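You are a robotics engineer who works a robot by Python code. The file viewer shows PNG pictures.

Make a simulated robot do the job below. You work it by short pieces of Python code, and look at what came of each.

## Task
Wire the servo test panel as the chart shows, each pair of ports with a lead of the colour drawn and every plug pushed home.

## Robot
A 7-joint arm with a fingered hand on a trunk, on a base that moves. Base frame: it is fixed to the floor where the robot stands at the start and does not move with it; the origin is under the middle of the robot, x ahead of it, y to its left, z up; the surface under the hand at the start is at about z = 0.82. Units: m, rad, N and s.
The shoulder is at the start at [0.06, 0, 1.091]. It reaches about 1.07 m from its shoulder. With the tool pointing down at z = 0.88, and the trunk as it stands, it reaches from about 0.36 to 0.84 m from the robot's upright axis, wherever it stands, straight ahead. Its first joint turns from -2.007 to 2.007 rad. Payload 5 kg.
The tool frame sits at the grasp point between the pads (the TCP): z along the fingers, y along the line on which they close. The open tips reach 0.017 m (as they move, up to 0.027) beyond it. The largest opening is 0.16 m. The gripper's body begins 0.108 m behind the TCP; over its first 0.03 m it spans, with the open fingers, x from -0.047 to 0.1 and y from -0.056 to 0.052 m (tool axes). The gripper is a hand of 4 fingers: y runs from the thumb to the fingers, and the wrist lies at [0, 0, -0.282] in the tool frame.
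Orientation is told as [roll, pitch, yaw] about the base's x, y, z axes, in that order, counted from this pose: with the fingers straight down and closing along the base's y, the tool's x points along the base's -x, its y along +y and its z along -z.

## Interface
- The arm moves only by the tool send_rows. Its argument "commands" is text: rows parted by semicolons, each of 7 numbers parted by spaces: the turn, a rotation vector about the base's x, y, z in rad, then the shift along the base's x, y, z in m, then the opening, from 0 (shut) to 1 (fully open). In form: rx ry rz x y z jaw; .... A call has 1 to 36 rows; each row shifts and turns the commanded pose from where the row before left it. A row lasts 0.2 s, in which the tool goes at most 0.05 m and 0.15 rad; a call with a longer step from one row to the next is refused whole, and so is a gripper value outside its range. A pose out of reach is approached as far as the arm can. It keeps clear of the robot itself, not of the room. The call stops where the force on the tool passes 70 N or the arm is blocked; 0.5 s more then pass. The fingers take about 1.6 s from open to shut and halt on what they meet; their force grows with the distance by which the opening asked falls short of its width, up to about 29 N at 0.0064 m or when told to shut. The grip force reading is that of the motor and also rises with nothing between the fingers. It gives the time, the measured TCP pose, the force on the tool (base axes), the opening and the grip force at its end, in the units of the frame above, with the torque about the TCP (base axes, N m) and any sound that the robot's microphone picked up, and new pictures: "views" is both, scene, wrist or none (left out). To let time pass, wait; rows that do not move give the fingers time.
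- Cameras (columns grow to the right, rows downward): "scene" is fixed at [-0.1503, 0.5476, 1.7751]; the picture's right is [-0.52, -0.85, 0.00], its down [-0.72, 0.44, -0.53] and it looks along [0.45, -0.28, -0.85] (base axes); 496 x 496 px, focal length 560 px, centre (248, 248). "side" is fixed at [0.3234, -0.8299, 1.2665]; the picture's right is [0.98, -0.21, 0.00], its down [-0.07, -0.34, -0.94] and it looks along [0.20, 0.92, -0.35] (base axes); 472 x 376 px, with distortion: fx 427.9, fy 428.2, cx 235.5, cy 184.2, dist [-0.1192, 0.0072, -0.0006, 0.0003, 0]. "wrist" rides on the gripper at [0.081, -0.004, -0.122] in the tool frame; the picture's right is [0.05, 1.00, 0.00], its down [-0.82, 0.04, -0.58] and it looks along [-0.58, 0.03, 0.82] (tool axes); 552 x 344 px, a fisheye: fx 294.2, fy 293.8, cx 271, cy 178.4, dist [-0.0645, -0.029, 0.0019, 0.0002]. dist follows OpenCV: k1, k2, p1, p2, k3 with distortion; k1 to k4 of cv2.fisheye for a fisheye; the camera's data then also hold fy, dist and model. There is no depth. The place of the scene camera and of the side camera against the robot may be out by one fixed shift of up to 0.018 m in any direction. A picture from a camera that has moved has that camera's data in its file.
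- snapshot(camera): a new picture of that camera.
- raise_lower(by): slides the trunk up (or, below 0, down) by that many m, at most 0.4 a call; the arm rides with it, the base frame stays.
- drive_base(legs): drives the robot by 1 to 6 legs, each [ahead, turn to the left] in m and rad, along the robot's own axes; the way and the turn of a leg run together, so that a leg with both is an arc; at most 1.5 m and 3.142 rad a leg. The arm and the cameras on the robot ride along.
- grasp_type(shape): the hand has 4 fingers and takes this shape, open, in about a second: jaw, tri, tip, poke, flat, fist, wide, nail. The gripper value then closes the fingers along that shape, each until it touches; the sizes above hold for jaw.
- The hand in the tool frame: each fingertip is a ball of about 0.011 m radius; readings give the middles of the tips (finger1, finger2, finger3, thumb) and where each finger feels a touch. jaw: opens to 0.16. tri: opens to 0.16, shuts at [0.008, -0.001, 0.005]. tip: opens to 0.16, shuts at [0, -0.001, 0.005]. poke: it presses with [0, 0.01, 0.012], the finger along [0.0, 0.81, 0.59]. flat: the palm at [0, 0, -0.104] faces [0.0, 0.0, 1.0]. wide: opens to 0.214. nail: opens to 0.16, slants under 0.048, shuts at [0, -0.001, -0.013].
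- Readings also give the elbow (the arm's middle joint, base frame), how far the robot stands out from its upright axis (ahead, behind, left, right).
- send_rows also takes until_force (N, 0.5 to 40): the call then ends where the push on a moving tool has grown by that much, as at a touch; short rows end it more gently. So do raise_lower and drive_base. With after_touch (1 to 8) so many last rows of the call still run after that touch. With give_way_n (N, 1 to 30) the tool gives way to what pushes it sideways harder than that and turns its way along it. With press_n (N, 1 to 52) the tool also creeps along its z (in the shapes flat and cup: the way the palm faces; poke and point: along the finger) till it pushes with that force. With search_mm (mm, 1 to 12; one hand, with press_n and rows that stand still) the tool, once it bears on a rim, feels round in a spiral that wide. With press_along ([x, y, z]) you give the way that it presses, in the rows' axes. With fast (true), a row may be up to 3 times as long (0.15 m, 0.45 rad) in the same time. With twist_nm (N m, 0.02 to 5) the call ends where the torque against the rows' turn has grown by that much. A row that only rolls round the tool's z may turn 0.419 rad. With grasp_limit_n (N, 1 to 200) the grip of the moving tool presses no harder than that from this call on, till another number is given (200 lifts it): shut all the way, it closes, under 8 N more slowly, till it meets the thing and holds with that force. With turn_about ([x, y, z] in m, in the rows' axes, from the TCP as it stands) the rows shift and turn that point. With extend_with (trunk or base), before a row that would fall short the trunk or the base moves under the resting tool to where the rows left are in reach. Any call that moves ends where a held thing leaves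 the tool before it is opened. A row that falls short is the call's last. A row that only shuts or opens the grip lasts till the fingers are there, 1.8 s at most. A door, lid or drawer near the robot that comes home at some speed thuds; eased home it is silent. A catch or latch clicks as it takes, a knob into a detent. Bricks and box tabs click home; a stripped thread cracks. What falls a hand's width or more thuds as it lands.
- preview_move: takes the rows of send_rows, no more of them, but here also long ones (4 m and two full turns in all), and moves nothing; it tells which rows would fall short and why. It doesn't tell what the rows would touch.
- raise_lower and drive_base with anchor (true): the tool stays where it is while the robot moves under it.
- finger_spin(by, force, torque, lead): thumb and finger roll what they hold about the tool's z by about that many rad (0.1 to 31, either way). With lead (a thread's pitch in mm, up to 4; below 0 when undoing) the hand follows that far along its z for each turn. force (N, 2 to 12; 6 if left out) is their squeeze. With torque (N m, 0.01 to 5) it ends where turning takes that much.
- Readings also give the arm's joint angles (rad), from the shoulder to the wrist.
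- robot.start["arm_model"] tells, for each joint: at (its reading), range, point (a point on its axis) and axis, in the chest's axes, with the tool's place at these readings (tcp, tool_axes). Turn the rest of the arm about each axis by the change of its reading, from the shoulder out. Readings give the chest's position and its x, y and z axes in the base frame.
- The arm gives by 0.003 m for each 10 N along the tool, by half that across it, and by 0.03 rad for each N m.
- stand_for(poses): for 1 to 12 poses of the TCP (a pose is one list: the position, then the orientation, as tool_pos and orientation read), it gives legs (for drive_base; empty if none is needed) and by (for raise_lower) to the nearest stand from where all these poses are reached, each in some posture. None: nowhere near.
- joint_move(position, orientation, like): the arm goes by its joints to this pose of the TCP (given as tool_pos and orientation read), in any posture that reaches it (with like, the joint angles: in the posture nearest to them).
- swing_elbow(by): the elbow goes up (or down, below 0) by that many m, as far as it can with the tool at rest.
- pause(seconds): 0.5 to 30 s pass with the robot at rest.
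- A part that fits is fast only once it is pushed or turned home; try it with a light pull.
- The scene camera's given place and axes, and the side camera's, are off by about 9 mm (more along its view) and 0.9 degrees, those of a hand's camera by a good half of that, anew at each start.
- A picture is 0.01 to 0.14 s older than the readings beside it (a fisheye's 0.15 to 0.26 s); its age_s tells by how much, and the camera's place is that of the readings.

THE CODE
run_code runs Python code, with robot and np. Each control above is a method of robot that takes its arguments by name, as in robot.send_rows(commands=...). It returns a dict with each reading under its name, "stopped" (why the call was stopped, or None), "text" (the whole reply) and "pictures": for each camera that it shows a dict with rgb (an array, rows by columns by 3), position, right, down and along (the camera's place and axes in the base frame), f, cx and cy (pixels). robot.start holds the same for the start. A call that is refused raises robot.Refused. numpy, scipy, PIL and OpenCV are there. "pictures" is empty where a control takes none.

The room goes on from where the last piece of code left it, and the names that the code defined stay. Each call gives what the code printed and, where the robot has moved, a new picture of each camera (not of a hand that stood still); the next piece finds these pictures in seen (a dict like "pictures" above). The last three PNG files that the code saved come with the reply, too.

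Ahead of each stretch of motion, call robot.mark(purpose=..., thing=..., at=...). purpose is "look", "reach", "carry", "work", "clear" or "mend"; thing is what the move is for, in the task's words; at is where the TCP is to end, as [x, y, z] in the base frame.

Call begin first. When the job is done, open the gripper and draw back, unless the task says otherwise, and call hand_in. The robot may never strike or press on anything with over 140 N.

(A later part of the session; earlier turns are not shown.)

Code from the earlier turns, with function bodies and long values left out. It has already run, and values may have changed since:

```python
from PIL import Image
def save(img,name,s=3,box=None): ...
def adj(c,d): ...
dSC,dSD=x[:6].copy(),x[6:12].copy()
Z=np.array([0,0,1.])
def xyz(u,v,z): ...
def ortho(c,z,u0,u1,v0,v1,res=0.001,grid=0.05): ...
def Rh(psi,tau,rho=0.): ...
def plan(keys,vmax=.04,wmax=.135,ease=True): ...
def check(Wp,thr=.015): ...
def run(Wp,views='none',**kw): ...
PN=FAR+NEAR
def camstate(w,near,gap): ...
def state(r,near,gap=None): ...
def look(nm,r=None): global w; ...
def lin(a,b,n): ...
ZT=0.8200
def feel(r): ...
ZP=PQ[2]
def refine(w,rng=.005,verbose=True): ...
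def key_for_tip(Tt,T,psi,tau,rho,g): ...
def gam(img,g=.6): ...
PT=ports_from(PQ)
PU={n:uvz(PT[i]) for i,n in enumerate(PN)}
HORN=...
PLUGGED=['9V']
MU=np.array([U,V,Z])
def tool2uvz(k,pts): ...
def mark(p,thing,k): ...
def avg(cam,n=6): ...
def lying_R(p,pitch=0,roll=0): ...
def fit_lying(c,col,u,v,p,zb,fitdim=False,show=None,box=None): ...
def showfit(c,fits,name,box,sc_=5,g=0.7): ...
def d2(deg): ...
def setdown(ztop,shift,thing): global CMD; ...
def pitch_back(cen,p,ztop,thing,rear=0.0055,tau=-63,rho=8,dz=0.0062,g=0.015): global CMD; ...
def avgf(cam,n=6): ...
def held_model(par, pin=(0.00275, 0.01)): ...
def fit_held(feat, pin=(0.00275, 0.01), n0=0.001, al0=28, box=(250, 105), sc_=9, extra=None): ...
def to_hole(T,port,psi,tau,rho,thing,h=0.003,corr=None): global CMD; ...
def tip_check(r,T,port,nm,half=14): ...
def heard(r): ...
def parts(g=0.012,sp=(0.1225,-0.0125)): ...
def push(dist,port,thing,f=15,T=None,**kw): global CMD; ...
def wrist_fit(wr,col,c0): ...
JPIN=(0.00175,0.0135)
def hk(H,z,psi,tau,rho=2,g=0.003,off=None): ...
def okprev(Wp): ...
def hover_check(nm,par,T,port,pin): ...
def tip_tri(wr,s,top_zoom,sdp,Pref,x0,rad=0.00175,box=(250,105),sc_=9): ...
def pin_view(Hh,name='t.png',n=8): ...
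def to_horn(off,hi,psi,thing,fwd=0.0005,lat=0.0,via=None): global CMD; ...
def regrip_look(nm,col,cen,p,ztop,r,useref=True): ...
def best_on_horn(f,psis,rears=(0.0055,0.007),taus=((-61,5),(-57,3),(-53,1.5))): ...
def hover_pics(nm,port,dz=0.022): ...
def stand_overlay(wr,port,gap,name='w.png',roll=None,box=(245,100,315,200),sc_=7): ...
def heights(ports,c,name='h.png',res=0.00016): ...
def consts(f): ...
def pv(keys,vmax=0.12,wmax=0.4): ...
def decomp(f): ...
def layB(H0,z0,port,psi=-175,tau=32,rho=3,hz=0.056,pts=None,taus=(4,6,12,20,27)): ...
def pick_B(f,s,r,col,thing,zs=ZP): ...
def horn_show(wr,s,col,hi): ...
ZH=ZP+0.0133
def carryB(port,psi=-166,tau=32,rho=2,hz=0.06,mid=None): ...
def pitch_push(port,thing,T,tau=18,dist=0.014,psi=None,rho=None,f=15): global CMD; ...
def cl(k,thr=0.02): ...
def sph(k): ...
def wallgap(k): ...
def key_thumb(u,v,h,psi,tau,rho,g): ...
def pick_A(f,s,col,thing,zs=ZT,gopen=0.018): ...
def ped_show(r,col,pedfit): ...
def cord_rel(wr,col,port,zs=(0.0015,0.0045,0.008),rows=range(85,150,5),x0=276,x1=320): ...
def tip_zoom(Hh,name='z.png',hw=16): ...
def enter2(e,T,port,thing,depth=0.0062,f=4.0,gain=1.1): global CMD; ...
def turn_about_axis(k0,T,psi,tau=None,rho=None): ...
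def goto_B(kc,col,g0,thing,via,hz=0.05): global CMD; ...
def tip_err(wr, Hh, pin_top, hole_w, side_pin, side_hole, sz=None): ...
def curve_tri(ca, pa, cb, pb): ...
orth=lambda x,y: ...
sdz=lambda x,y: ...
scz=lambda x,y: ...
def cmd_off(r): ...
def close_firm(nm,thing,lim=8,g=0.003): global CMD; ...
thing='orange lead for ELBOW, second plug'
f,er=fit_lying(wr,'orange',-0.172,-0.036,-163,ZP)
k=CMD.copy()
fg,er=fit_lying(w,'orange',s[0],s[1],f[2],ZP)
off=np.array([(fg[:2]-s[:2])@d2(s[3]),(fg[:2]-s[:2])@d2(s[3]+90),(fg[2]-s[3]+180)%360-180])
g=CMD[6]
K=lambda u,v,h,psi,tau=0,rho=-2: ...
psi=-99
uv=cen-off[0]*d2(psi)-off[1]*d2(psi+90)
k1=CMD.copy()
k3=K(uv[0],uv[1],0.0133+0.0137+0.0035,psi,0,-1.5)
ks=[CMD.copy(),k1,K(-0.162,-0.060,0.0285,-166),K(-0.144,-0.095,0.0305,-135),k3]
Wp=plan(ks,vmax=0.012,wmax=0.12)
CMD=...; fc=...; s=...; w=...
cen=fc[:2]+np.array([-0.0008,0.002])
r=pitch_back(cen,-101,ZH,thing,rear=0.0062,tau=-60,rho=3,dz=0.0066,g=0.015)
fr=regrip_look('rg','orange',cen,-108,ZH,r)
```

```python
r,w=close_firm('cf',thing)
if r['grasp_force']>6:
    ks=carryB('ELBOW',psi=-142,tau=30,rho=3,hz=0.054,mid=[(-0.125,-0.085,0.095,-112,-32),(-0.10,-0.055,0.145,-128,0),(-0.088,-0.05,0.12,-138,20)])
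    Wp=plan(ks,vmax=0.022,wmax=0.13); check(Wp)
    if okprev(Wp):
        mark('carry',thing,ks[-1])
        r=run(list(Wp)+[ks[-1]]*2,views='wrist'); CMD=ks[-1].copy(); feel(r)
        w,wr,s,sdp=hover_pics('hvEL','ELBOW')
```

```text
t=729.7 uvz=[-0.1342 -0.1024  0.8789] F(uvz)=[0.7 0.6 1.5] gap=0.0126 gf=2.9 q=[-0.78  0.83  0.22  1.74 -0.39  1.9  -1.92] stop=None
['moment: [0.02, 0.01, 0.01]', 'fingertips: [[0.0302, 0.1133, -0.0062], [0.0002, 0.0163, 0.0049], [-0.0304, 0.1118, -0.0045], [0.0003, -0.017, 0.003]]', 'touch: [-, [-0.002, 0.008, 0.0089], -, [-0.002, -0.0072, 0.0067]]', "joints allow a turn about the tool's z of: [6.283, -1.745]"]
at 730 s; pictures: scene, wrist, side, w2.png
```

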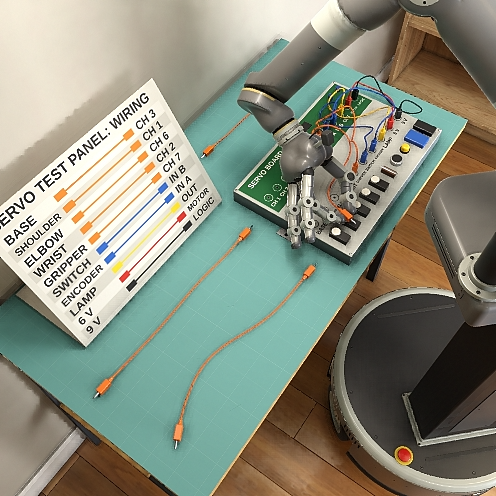

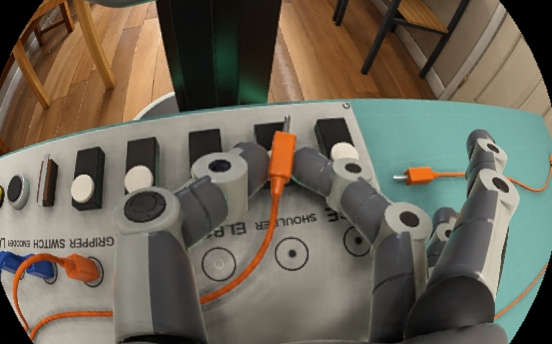

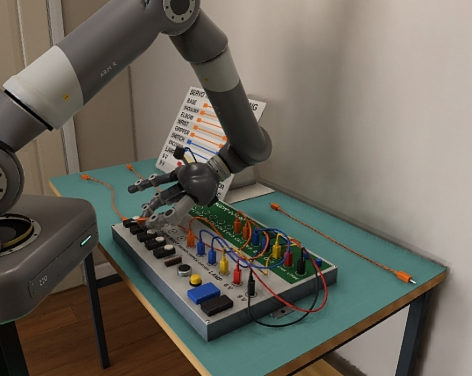

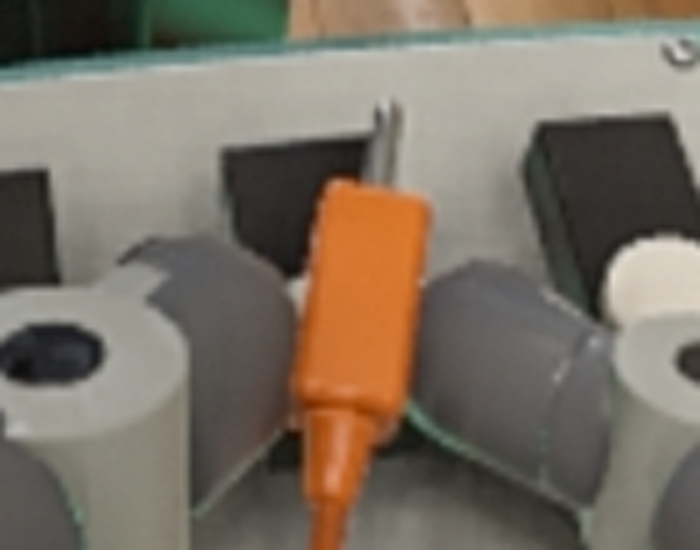

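```python
r=run([CMD]*5,grasp_limit_n=8,views='wrist'); feel(r)
w=look('cf2',r); save(gam(w['rgb'],0.8),'w2.png',5,(210,95,350,205))
```

```text
t=730.7 uvz=[-0.1342 -0.1024  0.8789] F(uvz)=[ 1.6 -0.5  1.7] gap=0.0127 gf=3.2 q=[-0.78  0.83  0.22  1.74 -0.39  1.9  -1.92] stop=None
['moment: [0.0, -0.03, 0.03]', 'fingertips: [[0.0295, 0.1071, -0.0017], [0.0002, 0.0163, 0.0049], [-0.0297, 0.1067, -0.0022], [0.0003, -0.017, 0.003]]', 'touch: [-, [-0.0024, 0.0083, 0.0076], -, [-0.0014, -0.0073, 0.0083]]', "joints allow a turn about the tool's z of: [6.283, -1.745]"]
at 731 s; pictures: scene, wrist, side, w2.png
```

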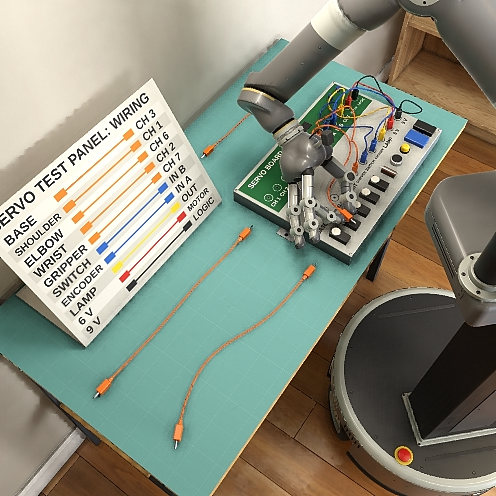

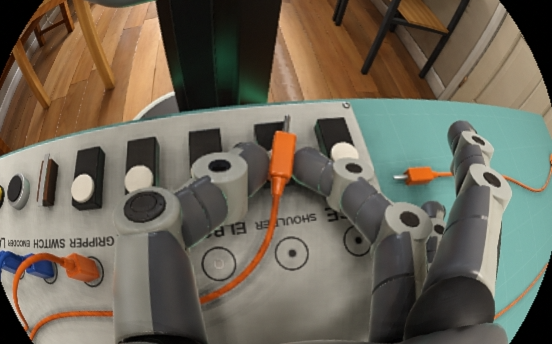

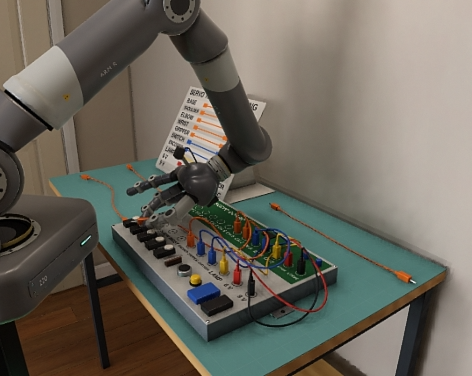

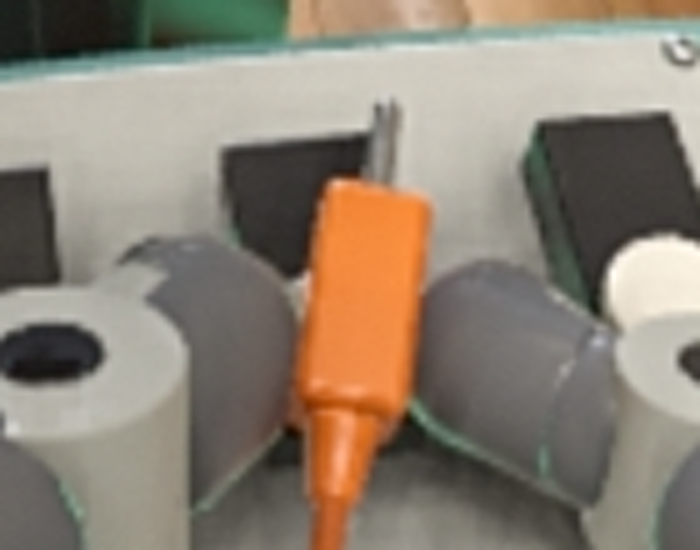

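```python
k=CMD.copy(); k[0]+=0.0016; k[2]+=0.0007; k[1]+=0.0002
mark('reach',thing,k)
r=run([CMD,k,k,k,k],grasp_limit_n=8,views='wrist'); CMD=k.copy(); feel(r)
w=look('cf3',r); save(gam(w['rgb'],0.8),'w2.png',5,(210,95,350,205))
```

```text
t=731.6 uvz=[-0.1331 -0.1012  0.8775] F(uvz)=[-1.1  0.2  0.8] gap=0.0124 gf=3.6 q=[-0.78  0.83  0.22  1.74 -0.39  1.9  -1.92] stop=None
['moment: [0.01, -0.01, 0.01]', 'fingertips: [[0.0295, 0.1071, -0.0017], [-0.0007, 0.0167, 0.006], [-0.0297, 0.1067, -0.0022], [0.0004, -0.0162, 0.0032]]', 'touch: [-, [-0.0017, 0.0084, 0.009], -, [-0.0016, -0.0063, 0.0056]]', "joints allow a turn about the tool's z of: [6.283, -1.745]"]
at 732 s; pictures: scene, wrist, side, w2.png
```

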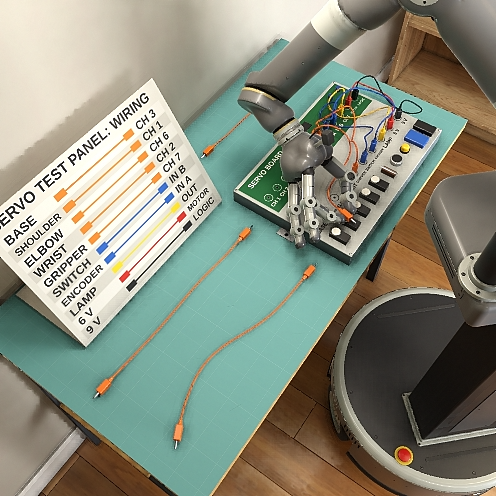

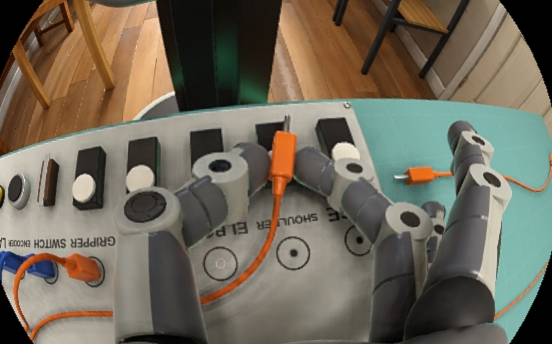

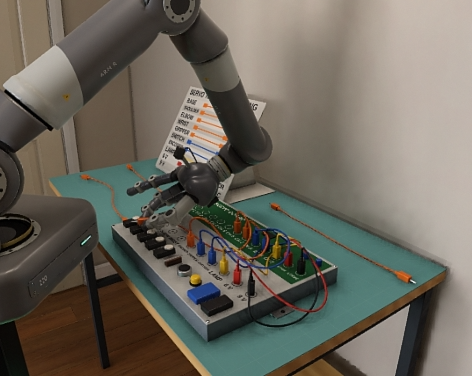

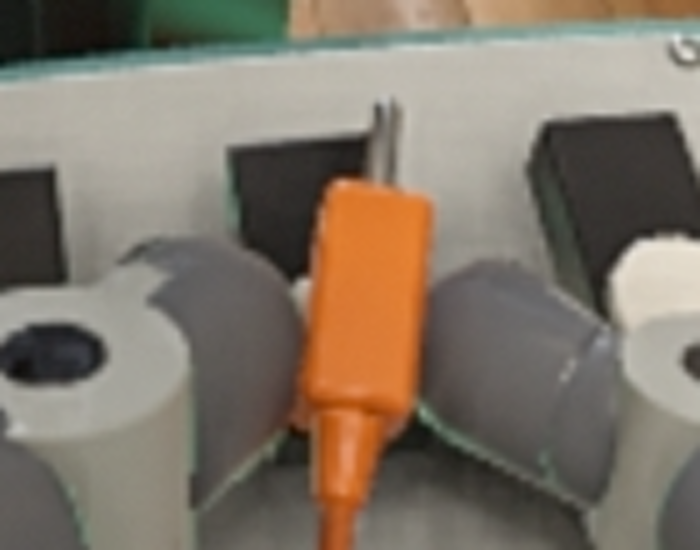

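```python
k=CMD.copy(); k[2]+=0.0015; k2=k.copy(); k2[2]+=0.002; k3=k2.copy(); k3[6]=0.0
mark('carry',thing,k3)
r=run([CMD,k,k2,k2],grasp_limit_n=8,views='wrist'); CMD=k2.copy(); feel(r)
w=look('cf4',r); save(gam(w['rgb'],0.8),'w2.png',5,(210,95,350,205))
```

```text
t=732.7 uvz=[-0.1322 -0.102   0.8813] F(uvz)=[ 1.  -0.1  0.1] gap=0.0106 gf=4.2 q=[-0.78  0.82  0.22  1.75 -0.4   1.9  -1.92] stop=None
['moment: [0.0, 0.01, -0.04]', 'fingertips: [[0.0306, 0.1062, -0.0009], [0.0002, 0.0145, 0.005], [-0.0298, 0.1052, -0.001], [-0.0009, -0.016, 0.0031]]', 'touch: [-, [0.0004, 0.0072, 0.0059], -, [-0.0007, -0.0049, 0.0025]]', "joints allow a turn about the tool's z of: [6.283, -1.745]"]
at 733 s; pictures: scene, wrist, side, w2.png
```

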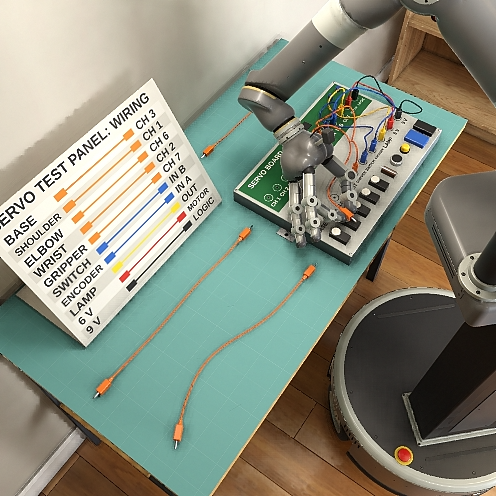

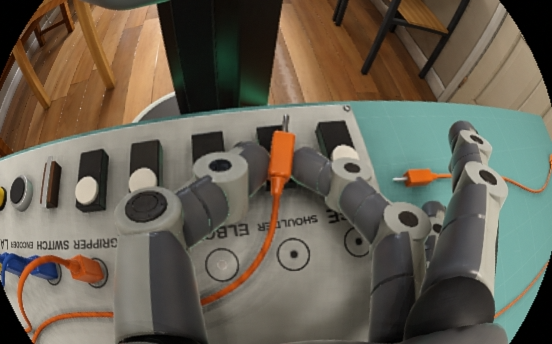

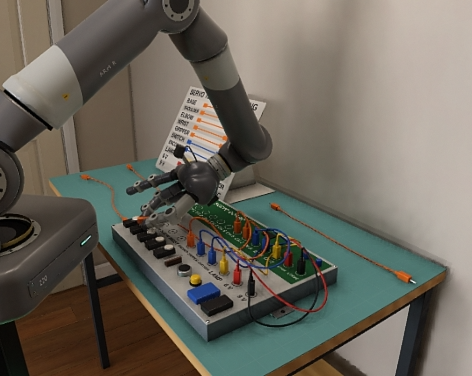

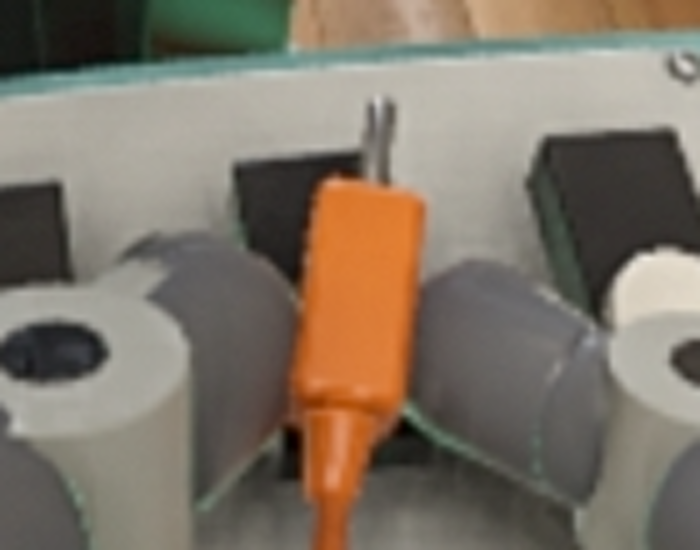

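```python
k3=CMD.copy(); k3[6]=0.0; k3[2]+=0.001
r=run([CMD,k3,k3],grasp_limit_n=8,views='none'); CMD=k3.copy(); feel(r)
if r['grasp_force']>3.5:
    ks=carryB('ELBOW',psi=-142,tau=30,rho=3,hz=0.054,mid=[(-0.125,-0.085,0.095,-112,-32),(-0.10,-0.055,0.145,-128,0),(-0.088,-0.05,0.12,-138,20)])
    Wp=plan(ks,vmax=0.022,wmax=0.13); check(Wp)
    if okprev(Wp):
        mark('carry',thing,ks[-1])
        r=run(list(Wp)+[ks[-1]]*2,views='wrist'); CMD=ks[-1].copy(); feel(r)
        w,wr,s,sdp=hover_pics('hvEL','ELBOW')
```

```text
t=733.3 uvz=[-0.1319 -0.1011  0.8832] F(uvz)=[ 0.4 -0.3 -0.4] gap=0.0105 gf=4.0 q=[-0.78  0.82  0.22  1.75 -0.4   1.9  -1.92] stop=None
['moment: [-0.01, -0.03, 0.03]', 'fingertips: [[0.0298, 0.1042, 0.0002], [0.0002, 0.0152, 0.0061], [-0.0305, 0.1043, 0.0002], [-0.0009, -0.016, 0.0031]]', 'touch: [-, [0.001, 0.0067, 0.0064], -, [-0.0011, -0.0042, 0.0027]]', "joints allow a turn about the tool's z of: [6.283, -1.745]"]
rows 19 tight: {'fing/panel': (14, 0), 'fing/servos': (4, 0), 'thumb/panel': (13, 0), 'thumb/servos': (5, 0), 'thd/servos': (12, 0), 'sp3/panel': (11, 0), 'sp3d/panel': (7, 0)}
every row is in reach
t=737.5 uvz=[-0.0977 -0.0624  0.9155] F(uvz)=[ 0.  -0.4 -0.1] gap=0.0082 gf=8.3 q=[-0.99  0.13  0.49  2.46 -1.16  0.89  0.55] stop=None
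['moment: [-0.02, -0.01, 0.01]', 'fingertips: [[0.0295, 0.0953, 0.0062], [0.0002, 0.0152, 0.0061], [-0.03, 0.0955, 0.0044], [0.0001, -0.0157, 0.004]]', 'touch: [-, [0.0014, 0.0073, 0.0056], -, [-0.0006, -0.0052, 0.0042]]', "joints allow a turn about the tool's z of: [2.443, -3.491]"]
rings ['CH1', 'CH2', 'CH3', 'CH4', 'SHOULDER', 'ELBOW', 'WRIST', 'GRIPPER'] d [-0.8 -0.1  0.5 -0.2  1.4 -1.6] rms 0.05
[  -0.0956   -0.0601    0.9118 -142.1248   29.9637    3.0022    0.    ] [  -0.0969   -0.0611    0.9106 -142.0386   30.0089    2.9281    0.0082]
side axis [0.43 0.9 ] centre col 740 12.5 px/mm; z=0 at row 735
at 738 s; pictures: scene, wrist, side, w.png
```

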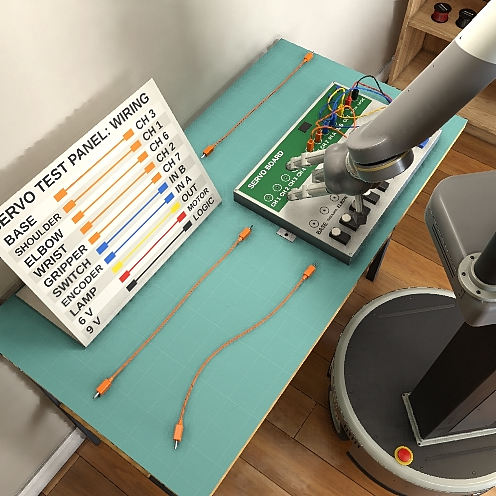

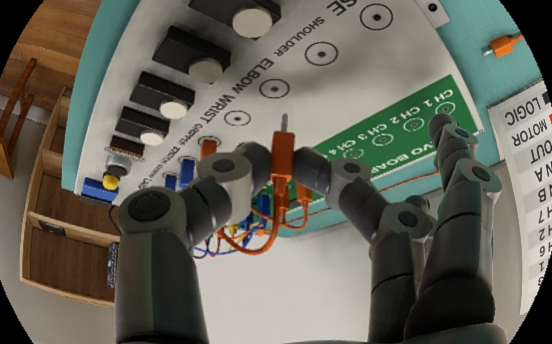

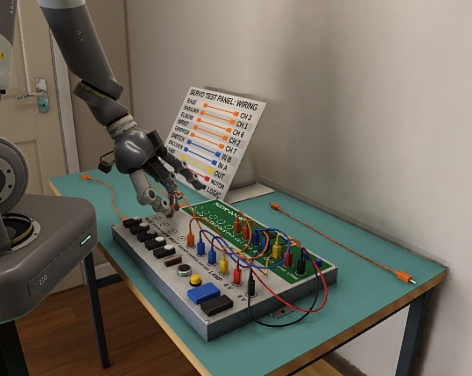

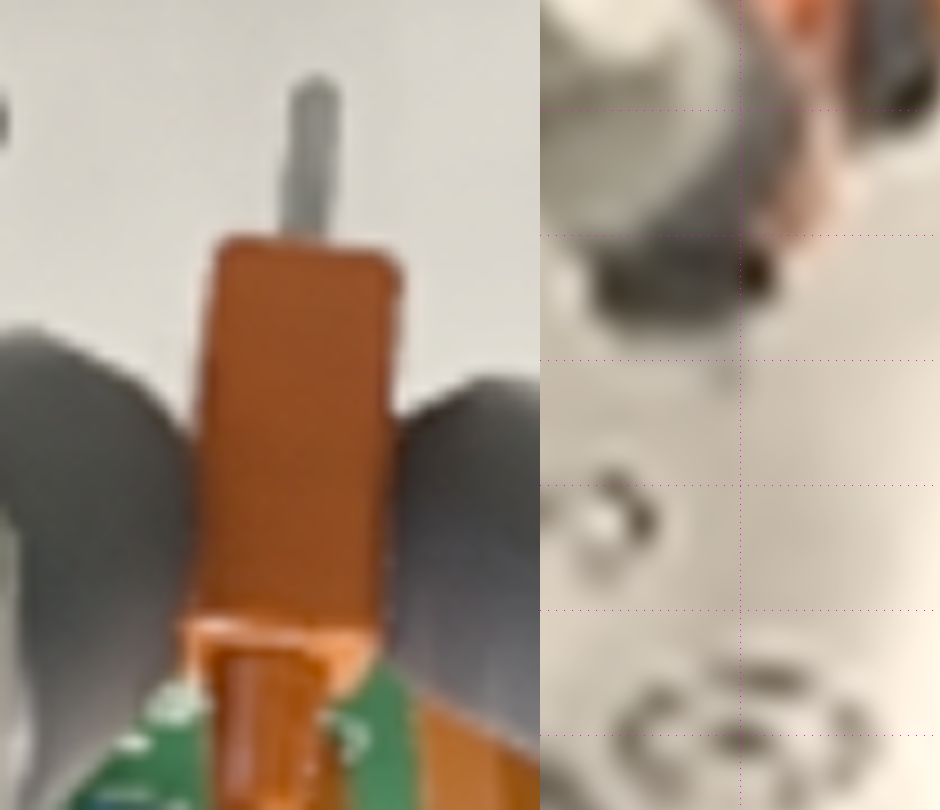

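```python
Hh=PT[PN.index('ELBOW')]
par,Tf=fit_held(dict(tip=(318,76),fl=(219,238),fr=(402,258),rl=(189,620),rr=(378,632)),pin=JPIN,n0=0.0015,al0=32)
T=tip_tri(wr,s,(318,76),sdp,Hh+0.026*Z,-0.0011)
Rm=held_model(par,JPIN)[1]
for tau,rho in((30,3),(36,3),(36,0),(38,1)):
    a=MU@Rh(-142,tau,rho)@Rm[:,0]; print(tau,rho,np.round(np.degrees([a[:2]@d2(-142),a[:2]@d2(-232)]),1), cl(np.array([PU['ELBOW'][0],PU['ELBOW'][1],ZP+0.025,-142,tau,rho,0.005]),0.008))
```

```text
par [ 2.5  2.   5.2 42.5  2.9 -1.1] sd [0.4 0.2 0.8 0.8 0.3 1.6] tip [0.0197 0.0033 0.024 ] res [ 0.6 -0.2  0.4  0.2  0.1 -1.3 -0.2 -0.5  0.1  1.   0.3  1.7 -0.1]
tip [-0.1011 -0.0581  0.8802] rel ref [-6.2  1.7 -2.3] T [0.0186 0.0032 0.0261] len 32.2 ang 35.5
30 3 [12.4  5.8] {'sp1/panel': 6}
36 3 [6.5 5.9] {'sp1/panel': 3}
36 0 [6.5 2.9] {'sp1/panel': -2}
38 1 [4.5 3.9] {'sp1/panel': -1}
at 738 s; pictures: none, as the robot has not moved
```

```python
kk=key_for_tip(T,Hh+0.003*Z,-143,36,2,CMD[6]); k2=kk.copy(); k2[2]-=0.01
if okprev(plan([CMD,kk,k2],vmax=0.012,wmax=0.1)):
    r=to_hole(T,'ELBOW',-143,36,2,thing,corr=np.array([-0.0005,0,-0.0006])); feel(r)
    w,wr,s,E=tip_check(r,T,'ELBOW','tcEL'); tip_zoom(Hh)
```

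```text
every row is in reach
t=738.8 uvz=[-0.0951 -0.0648  0.8966] F(uvz)=[-0.  -0.1  0.6] gap=0.0082 gf=8.2 q=[-1.08  0.26  0.48  2.46 -1.36  1.02  0.76] stop=None
['moment: [0.03, 0.01, -0.02]', 'fingertips: [[0.0295, 0.0953, 0.0062], [0.0002, 0.0152, 0.0061], [-0.03, 0.0955, 0.0044], [0.0001, -0.0157, 0.004]]', 'touch: [-, [0.001, 0.0072, 0.0058], -, [-0.0013, -0.0048, 0.0042]]', "joints allow a turn about the tool's z of: [2.269, -3.665]"]
rings ['CH3', 'BASE', 'SHOULDER', 'ELBOW', 'WRIST'] d [-0.6 -0.5 -1.3  0.5 -2.2 -1.5] rms 0.06
state [  -0.0929   -0.0636    0.8925 -143.2522   36.1537    1.8382    0.    ] tip err mm [-0.3 -0.2  4.2]
hole px [303 193] side axis [0.43 0.9 ] 18 px/mm centre col 864
at 739 s; pictures: scene, wrist, side, t.png, z.png
```

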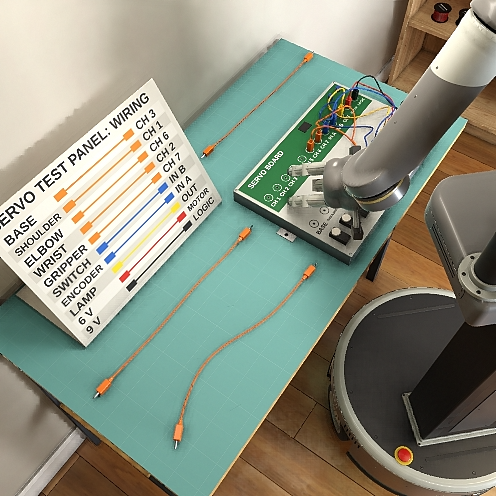

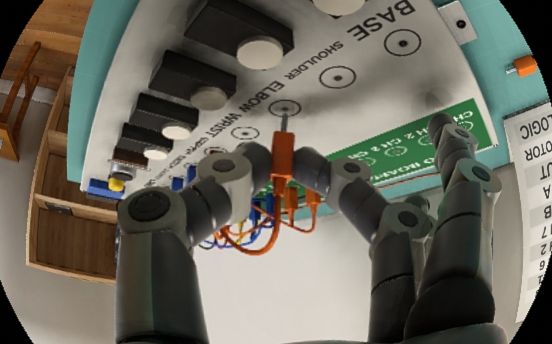

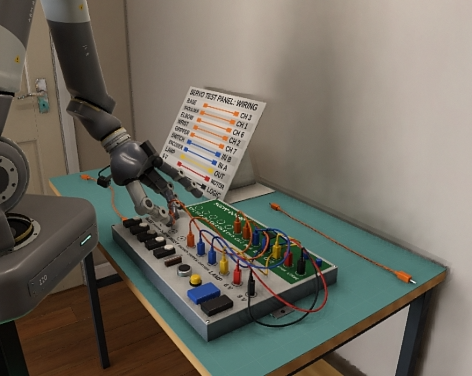

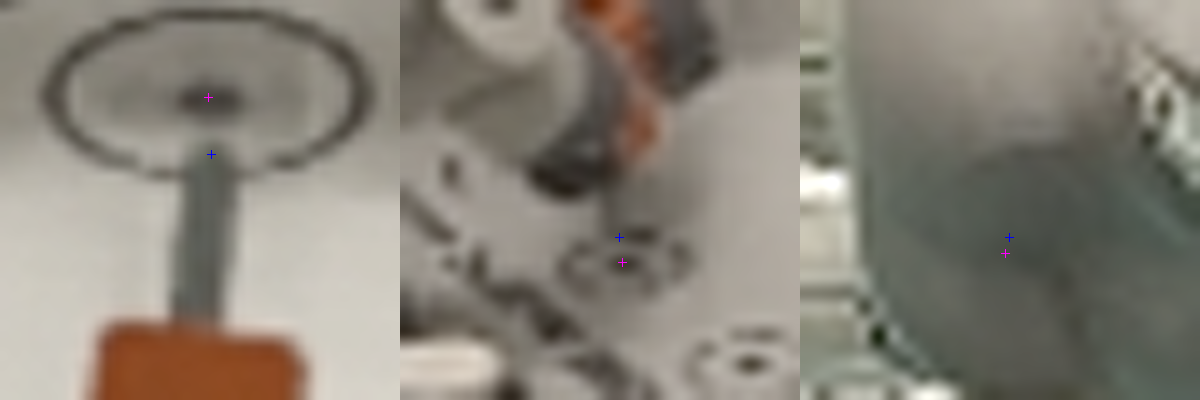

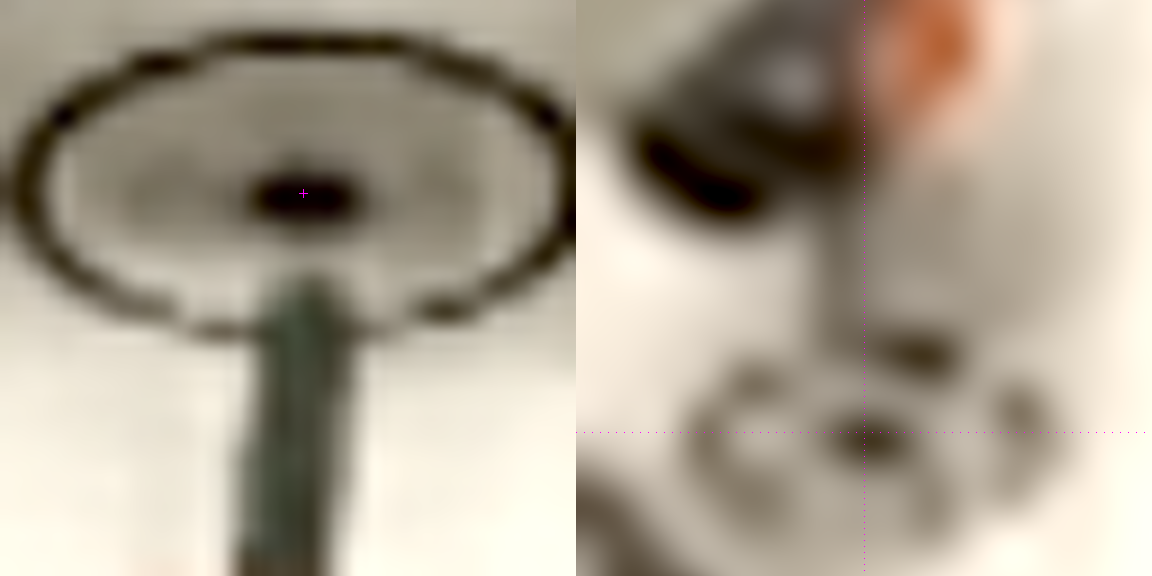

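```python
E=tip_err(wr,Hh,(309,272),(305,198),(843,358),(870,438))
r,w,wr,s,dep=enter2(E,T,'ELBOW',thing,depth=0.0062,f=3.5,gain=1.0); print(s,CMD)
```

```text
tip err mm [-1.18 -1.1   4.18] res [-0. -0.  0.  0.]
t=741.8 uvz=[-0.0942 -0.0642  0.8874] F(uvz)=[0.4 0.2 0.6] gap=0.0082 gf=7.8 q=[-1.09  0.28  0.48  2.46 -1.39  1.02  0.79] stop=stopped in row 11: the force on the tool changed by as much as was asked; the commanded pose now lies on the row's line, as far along as the tool got
rings ['CH2', 'CH3', 'BASE', 'SHOULDER', 'ELBOW'] d [-0.4 -0.3  0.5  1.1 -1.3 -0.2] rms 0.25
tip depth mm 4.6 []
['moment: [-0.01, -0.01, 0.0]', 'fingertips: [[0.0295, 0.0953, 0.0062], [0.0002, 0.0152, 0.0061], [-0.03, 0.0955, 0.0044], [0.0001, -0.0157, 0.004]]', 'touch: [-, [0.0007, 0.0066, 0.0065], -, [-0.0007, -0.0049, 0.0035]]', "joints allow a turn about the tool's z of: [2.094, -3.84]"]
[  -0.0923   -0.0625    0.8837 -143.2124   36.1596    1.8325    0.    ] [  -0.0918   -0.0624    0.8822 -143.       36.        2.        0.    ]
at 742 s; pictures: scene, wrist, side, w.png
```

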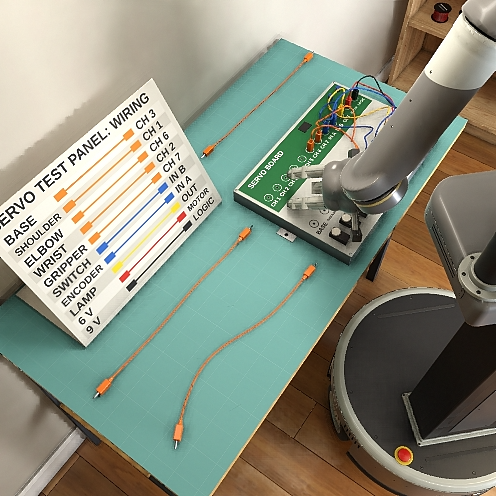

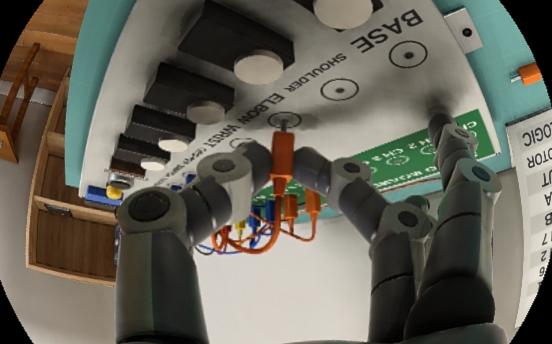

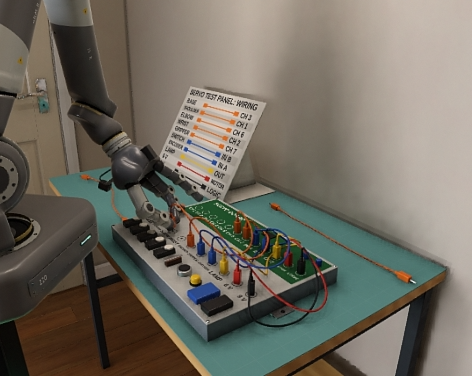

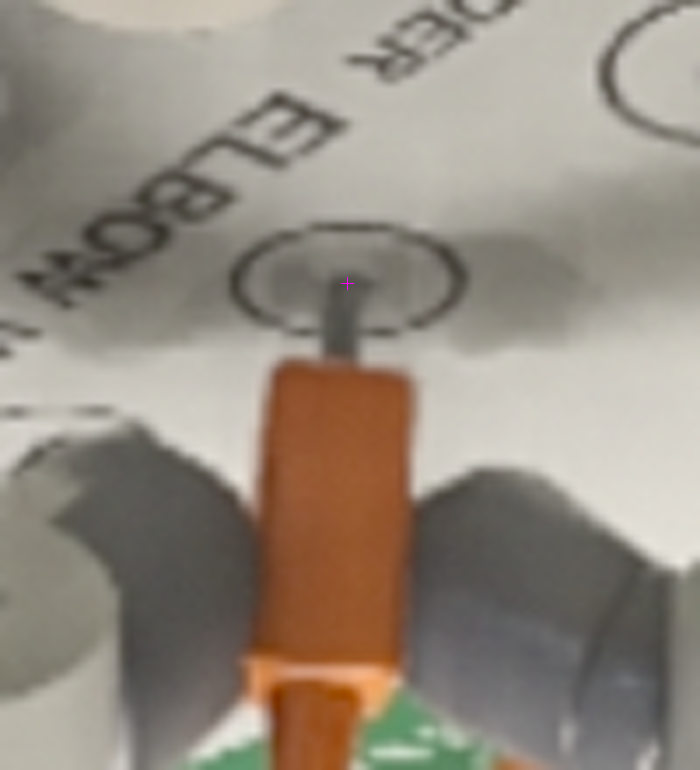

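```python
def pitch_push2(port,thing,shift,tau=19,dist=0.014,psi=None,rho=None,f=15):
    global CMD
    k=CMD.copy(); k[4]=tau; k[:2]+=shift; k[2]-=0.001
    if psi is not None: k[3]=psi
    if rho is not None: k[5]=rho
    kk=k.copy(); kk[2]=ZP+0.0185; check([kk,kk])
    n=int(np.ceil(max(abs(k[4]-CMD[4]),abs(k[3]-CMD[3]),1)/4.5))
    k4=k.copy(); k4[2]-=dist
    if not okprev(list(lin(CMD,k,n))+[k4]): return None
    mark('work',thing,k)
    r=run(list(lin(CMD,k,n)),views='none'); CMD=k.copy(); feel(r)
    out=push(dist,port,thing,f,None,grasp_limit_n=16)
    stand_overlay(out[2],port,0.001,'t.png')
    return out
out=pitch_push2('ELBOW',thing,0.0018*d2(-143)+0.002*d2(127),tau=19,dist=0.0135,rho=2,f=15)
```

```text
rows 1 tight: {'fing/panel': (9, 0), 'thumb/panel': (8, 0), 'thumb/servos': (14, 0), 'sp1/panel': (3, 0)}
every row is in reach
t=743.0 uvz=[-0.0958 -0.0628  0.8882] F(uvz)=[0.7 0.6 2.2] gap=0.0069 gf=8.1 q=[-0.83  0.17  0.51  2.45 -0.95  0.72  0.37] stop=None
['moment: [-0.02, -0.07, 0.02]', 'fingertips: [[0.0295, 0.0953, 0.0062], [-0.0003, 0.0122, 0.005], [-0.0298, 0.0934, 0.0055], [-0.0008, -0.0144, 0.0044]]', 'touch: [-, [0.0, 0.0061, 0.0056], -, [0.0004, -0.0064, 0.0044]]', "joints allow a turn about the tool's z of: [2.618, -3.491]"]
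t=745.3 uvz=[-0.0951 -0.0625  0.8763] F(uvz)=[ 1.6  1.5 11.8] gap=0.0070 gf=15.9 q=[-0.85  0.2   0.49  2.45 -1.    0.7   0.43] stop=None
['moment: [0.0, -0.05, 0.0]', 'fingertips: [[0.0303, 0.0934, 0.004], [-0.0003, 0.0122, 0.005], [-0.0298, 0.0934, 0.0055], [-0.0007, -0.0128, 0.0031]]', 'touch: [[0.0336, 0.094, 0.0132], [0.001, 0.0071, 0.0048], -, [0.0003, -0.0041, 0.0044]]', "joints allow a turn about the tool's z of: [2.618, -3.491]"]
rings ['CH2', 'CH3', 'CH5', 'BASE', 'SHOULDER'] d [ 0.  -0.8  0.1 -0.1 -0.1 -0.2] rms 0.07
['heard: snap'] pinch h mm 16.1 cmd-act -4.9 tip depth None
at 745 s; pictures: scene, wrist, side, w.png, t.png
```

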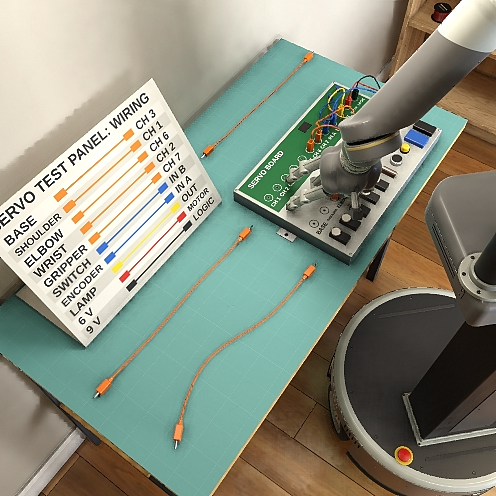

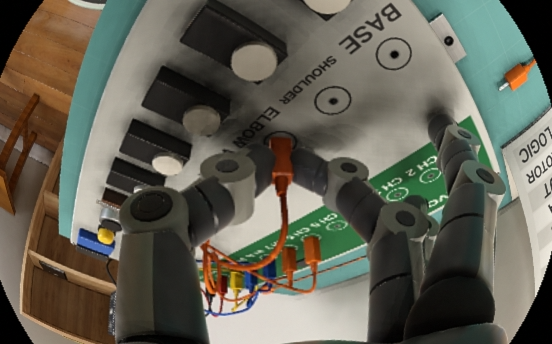

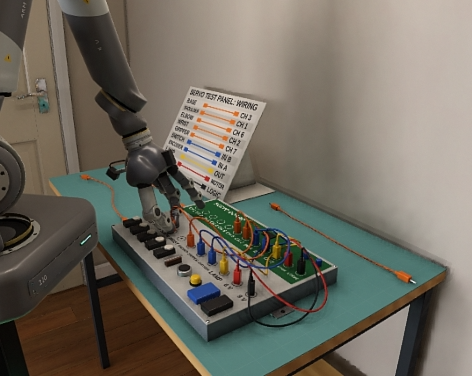

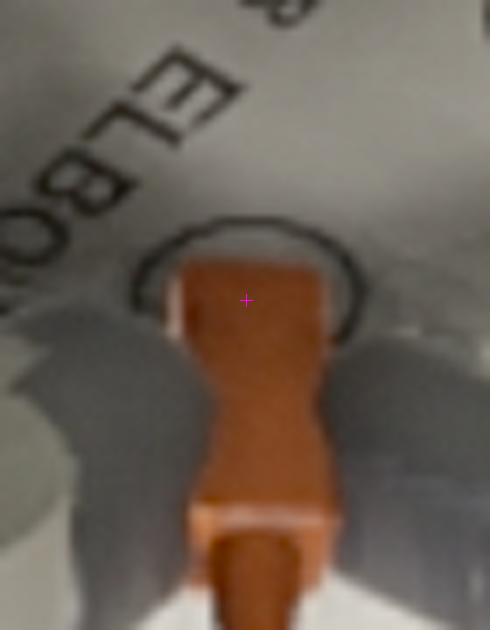

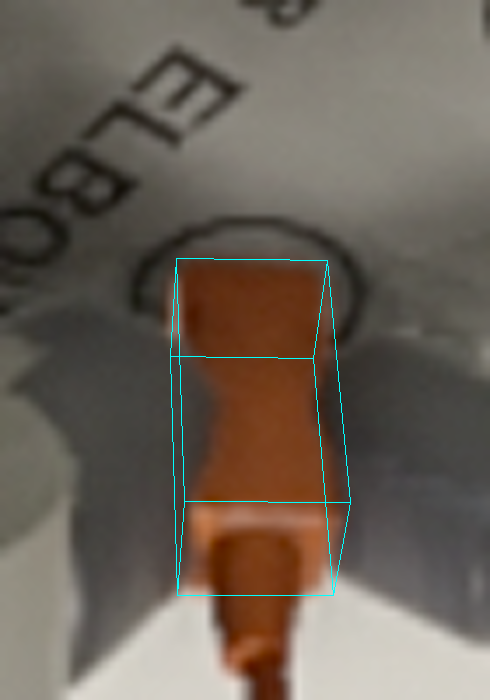

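```python
PLUGGED.append('ELBOW')
scp=adj(avg('scene',5),dSC); fL,er=fit_lying(scp,'orange',-0.1223,0.2559,176,ZT); print(fL,er)
g=0.020; K=lambda u,v,z,psi,tau,rho:np.array([u,v,z,psi,tau,rho,g])
def key_ball(P,psi,tau,rho,g,ball=(0,-0.0223,0.0035)):
    k=np.array([0,0,0,psi,tau,rho,g],float); k[:3]=np.asarray(P)-tool2uvz(k,[ball])[0]; return k
kT=key_ball([fL[0]+0.001,fL[1]+0.0035,ZT+0.012+0.0108],-5,0,6,g); kE=key_ball([-0.113,0.198,ZT+0.0228],-3,0,6,g)
for k in(kT,(kT+kE)/2,kE): print(np.round(k,4),cl(k,0.015),wallgap(k),np.round(tool2uvz(k,parts(g)['nail'][0])-[0,0,ZT],4))
ka=CMD.copy(); ka[2]+=0.0042; kb=ka.copy(); kb[6]=g
kc=kb.copy(); kc[:2]+=0.010*d2(CMD[3]); kc[2]+=0.028
kh=kT.copy(); kh[2]+=0.016
ks=[kb,kc,K(-0.12,-0.055,ZP+0.10,-128,10,2),K(-0.108,0.025,ZP+0.125,-78,3,2),K(-0.10,0.135,ZP+0.115,-28,0,4),K(-0.116,0.228,ZT+0.085,-7,0,6),kh]
Wp=plan(ks,vmax=0.03,wmax=0.14); check(Wp,0.025); print(min(wallgap(k) for k in Wp)); ok=okprev([CMD,ka]+list(Wp)+[kT,kE])
```

```text
[ -0.1223   0.2559 175.7734   0.024    0.012 ] 0.09916728029130135
[-0.122   0.2368  0.8437 -5.      0.      6.      0.02  ] {'thumb/table': 11, 'sp1/panel': 7, 'sp3/panel': 7} (np.float64(20.5), 'wr') [[-0.1293  0.2652  0.0067]
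 [-0.1124  0.2637  0.0067]]
[-0.1175  0.2061  0.8437 -4.      0.      6.      0.02  ] {'thumb/table': 11, 'sp1/panel': 7, 'sp3/panel': 7} (np.float64(51.2), 'wr') [[-0.1253  0.2343  0.0067]
 [-0.1083  0.2331  0.0067]]
[-0.113   0.1754  0.8437 -3.      0.      6.      0.02  ] {'thumb/table': 11, 'f2d/panel': 5, 'sp1/panel': 7, 'sp3/panel': 7} (np.float64(81.8), 'wr') [[-0.1212  0.2035  0.0067]
 [-0.1042  0.2026  0.0067]]
rows 24 tight: {'fing/panel': (6, 0), 'fing/ELBOW': (-2, 0), 'thumb/panel': (5, 0), 'thumb/servos': (10, 0), 'thumb/ELBOW': (4, 0), 'f2d/panel': (22, 0), 'f2d/ELBOW': (15, 0), 'thd/panel': (24, 0), 'thd/servos': (14, 0), 'thd/ELBOW': (16, 0), 'sp1/panel': (16, 0), 'sp3/panel': (23, 24), 'wr/wall': (23, 24)}
(np.float64(20.5), 'wr')
every row is in reach
at 745 s; pictures: scene, wrist, side
```

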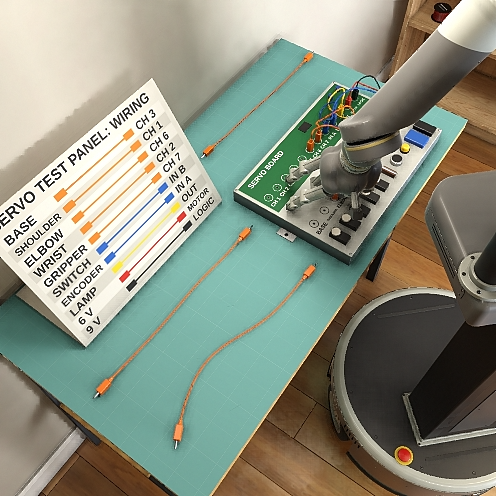

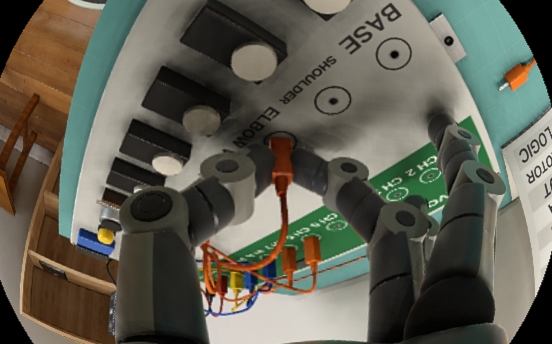

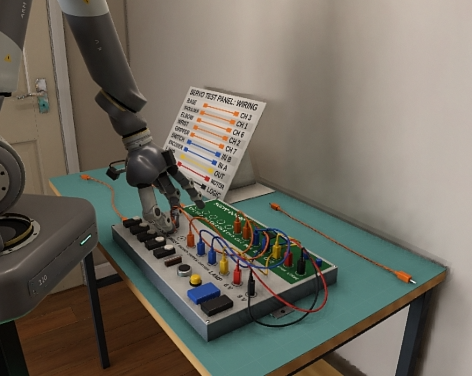

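```python
mark('clear',thing,kc)
r=run([CMD,ka,kb]); CMD=kb.copy()
thing='orange lead for CH 2, first plug'
mark('reach',thing,kh)
r=run(list(Wp)+[kh],views='wrist'); CMD=kh.copy(); feel(r)
w=look('o4L',r); s=camstate(w,CMD[3],CMD[6]); print(s,state(r,CMD[3]),CMD,cmd_off(r))
print('ball',tool2uvz(s,[(0,-0.0223,0.0035)]))
showfit(w,[[xyz(fL[0],fL[1],ZT+0.006),lying_R(fL[2])]],'w.png',(170,60,350,205),5)
Image.fromarray(heights(['CH6','CH7','ELBOW','GRIPPER'],adj(avgf('side',6),dSD))).save('h.png')
```

```text
t=746.9 uvz=[-0.0941 -0.0634  0.8767] F(uvz)=[ 0.5 -0.3  0.3] gap=0.0217 gf=0.1 q=[-0.84  0.2   0.5   2.45 -0.99  0.7   0.42] stop=None
t=752.2 uvz=[-0.1231  0.2363  0.8644] F(uvz)=[ 0.2 -0.1 -1. ] gap=0.0217 gf=0.0 q=[-0.62  1.    0.66  1.17 -0.97  1.47 -3.  ] stop=None
['moment: [-0.01, -0.01, 0.01]', 'fingertips: [[0.0299, 0.1232, -0.013], [-0.0002, 0.0199, 0.006], [-0.0301, 0.1254, -0.0146], [0.0001, -0.0221, 0.0048]]', "joints allow a turn about the tool's z of: [6.283, 0.0]"]
[-0.1225  0.2353  0.8596 -5.0623 -0.0827  5.9111  0.02  ] [-0.122   0.2355  0.8594 -5.2961  0.0576  5.8442  0.0217] [-0.122   0.2368  0.8597 -5.      0.      6.      0.02  ] [-0.0006 -0.0007 -0.0002]
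ball [[-0.1217  0.2579  0.8588]]
at 752 s; pictures: scene, wrist, side, w.png, h.png
```

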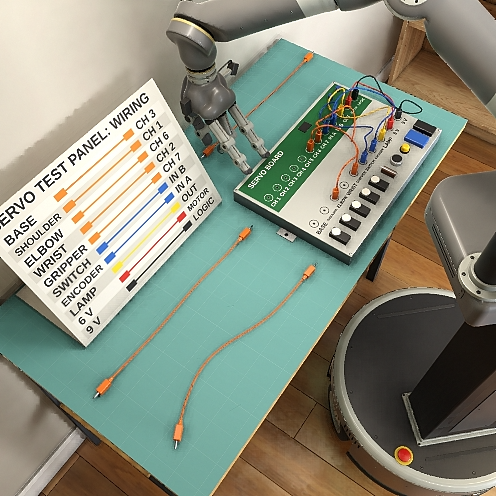

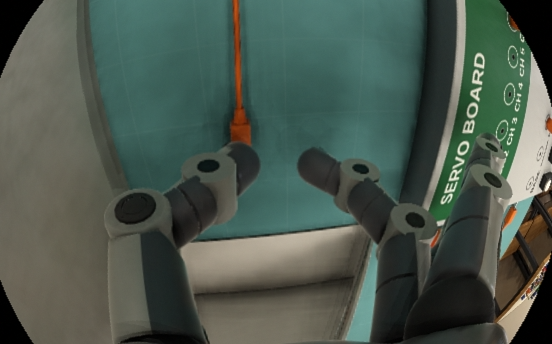

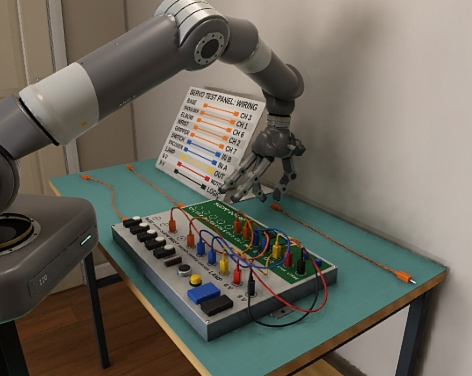

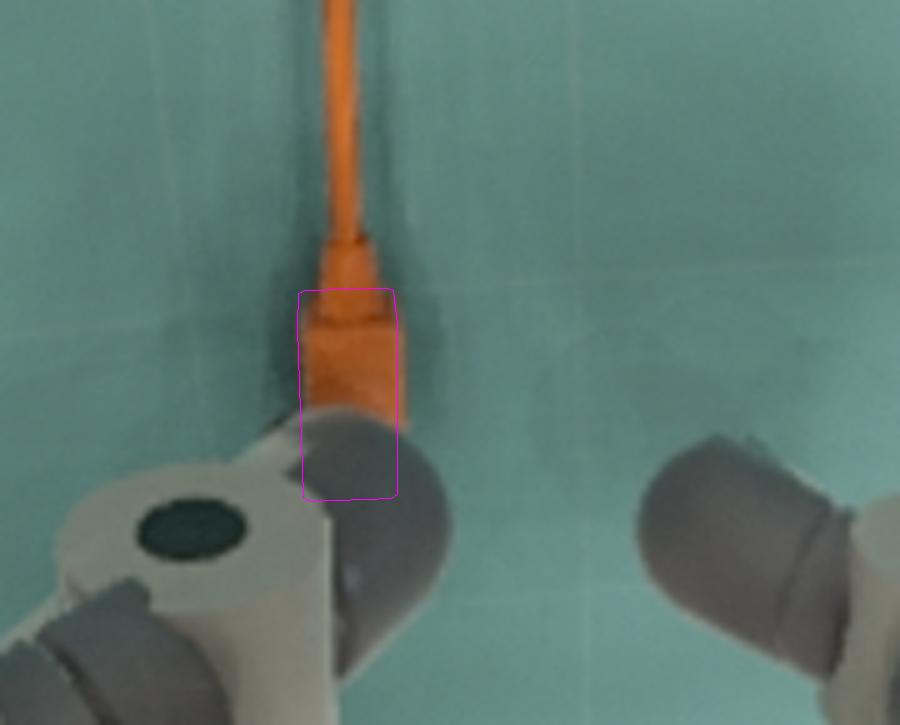

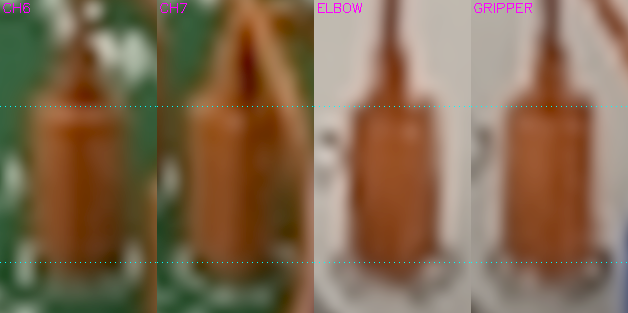

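```python
kT=key_ball([fL[0]+0.0015,fL[1]+0.0035,ZT+0.012+0.0085],-7,0,6,g)
mark('reach',thing,kT)
r=run(list(lin(CMD,kT,6))+[kT],until_force=3); feel(r); CMD=kT.copy()
d=cmd_off(r); print(d,r['stopped'])
if r['stopped']: CMD[2]+=d[2]+0.0002
if -0.003<CMD[2]-kT[2]<0.005:
    kE=key_ball([-0.112,0.197,ZT+0.02],-8,0,6,g); kE[2]=CMD[2]+0.0003
    k1=kE.copy(); k1[2]+=0.012; k1[1]+=0.001
    Wp=list(plan([CMD,kE],vmax=0.009))+[k1]
    if okprev(Wp):
        mark('carry',thing,kE)
        r=run(Wp,views='wrist'); CMD=k1.copy(); feel(r)
        scp=adj(avg('scene',4),dSC); fL2,er=fit_lying(scp,'orange',-0.112,0.194,195,ZT); print(fL2,er)
        w=look('o4L2',r); showfit(w,[[xyz(fL2[0],fL2[1],ZT+0.006),lying_R(fL2[2])]],'w.png',(170,60,350,205),5)
        save(ortho(scp,ZT+0.006,-0.25,0.35,0.0,0.36,0.0006),'s.png',1)
```

```text
t=753.8 uvz=[-0.1231  0.2372  0.8518] F(uvz)=[0.4 0.1 2.4] gap=0.0204 gf=0.0 q=[-0.62  1.02  0.66  1.18 -0.96  1.45 -2.97] stop=stopped in row 6: the force on the tool changed by as much as was asked; the commanded pose now lies on the row's line, as far along as the tool got
['moment: [-0.03, -0.07, 0.02]', 'fingertips: [[0.0299, 0.1232, -0.013], [-0.0002, 0.0199, 0.006], [-0.0301, 0.1254, -0.0146], [0.0003, -0.0237, 0.0036]]', 'touch: [-, -, -, [0.0008, -0.0243, 0.0193]]', "joints allow a turn about the tool's z of: [6.283, 0.0]"]
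[-0.0001 -0.0006  0.0063] stopped in row 6: the force on the tool changed by as much as was asked; the commanded pose now lies on the row's line, as far along as the tool got
at 754 s; pictures: scene, wrist, side
```

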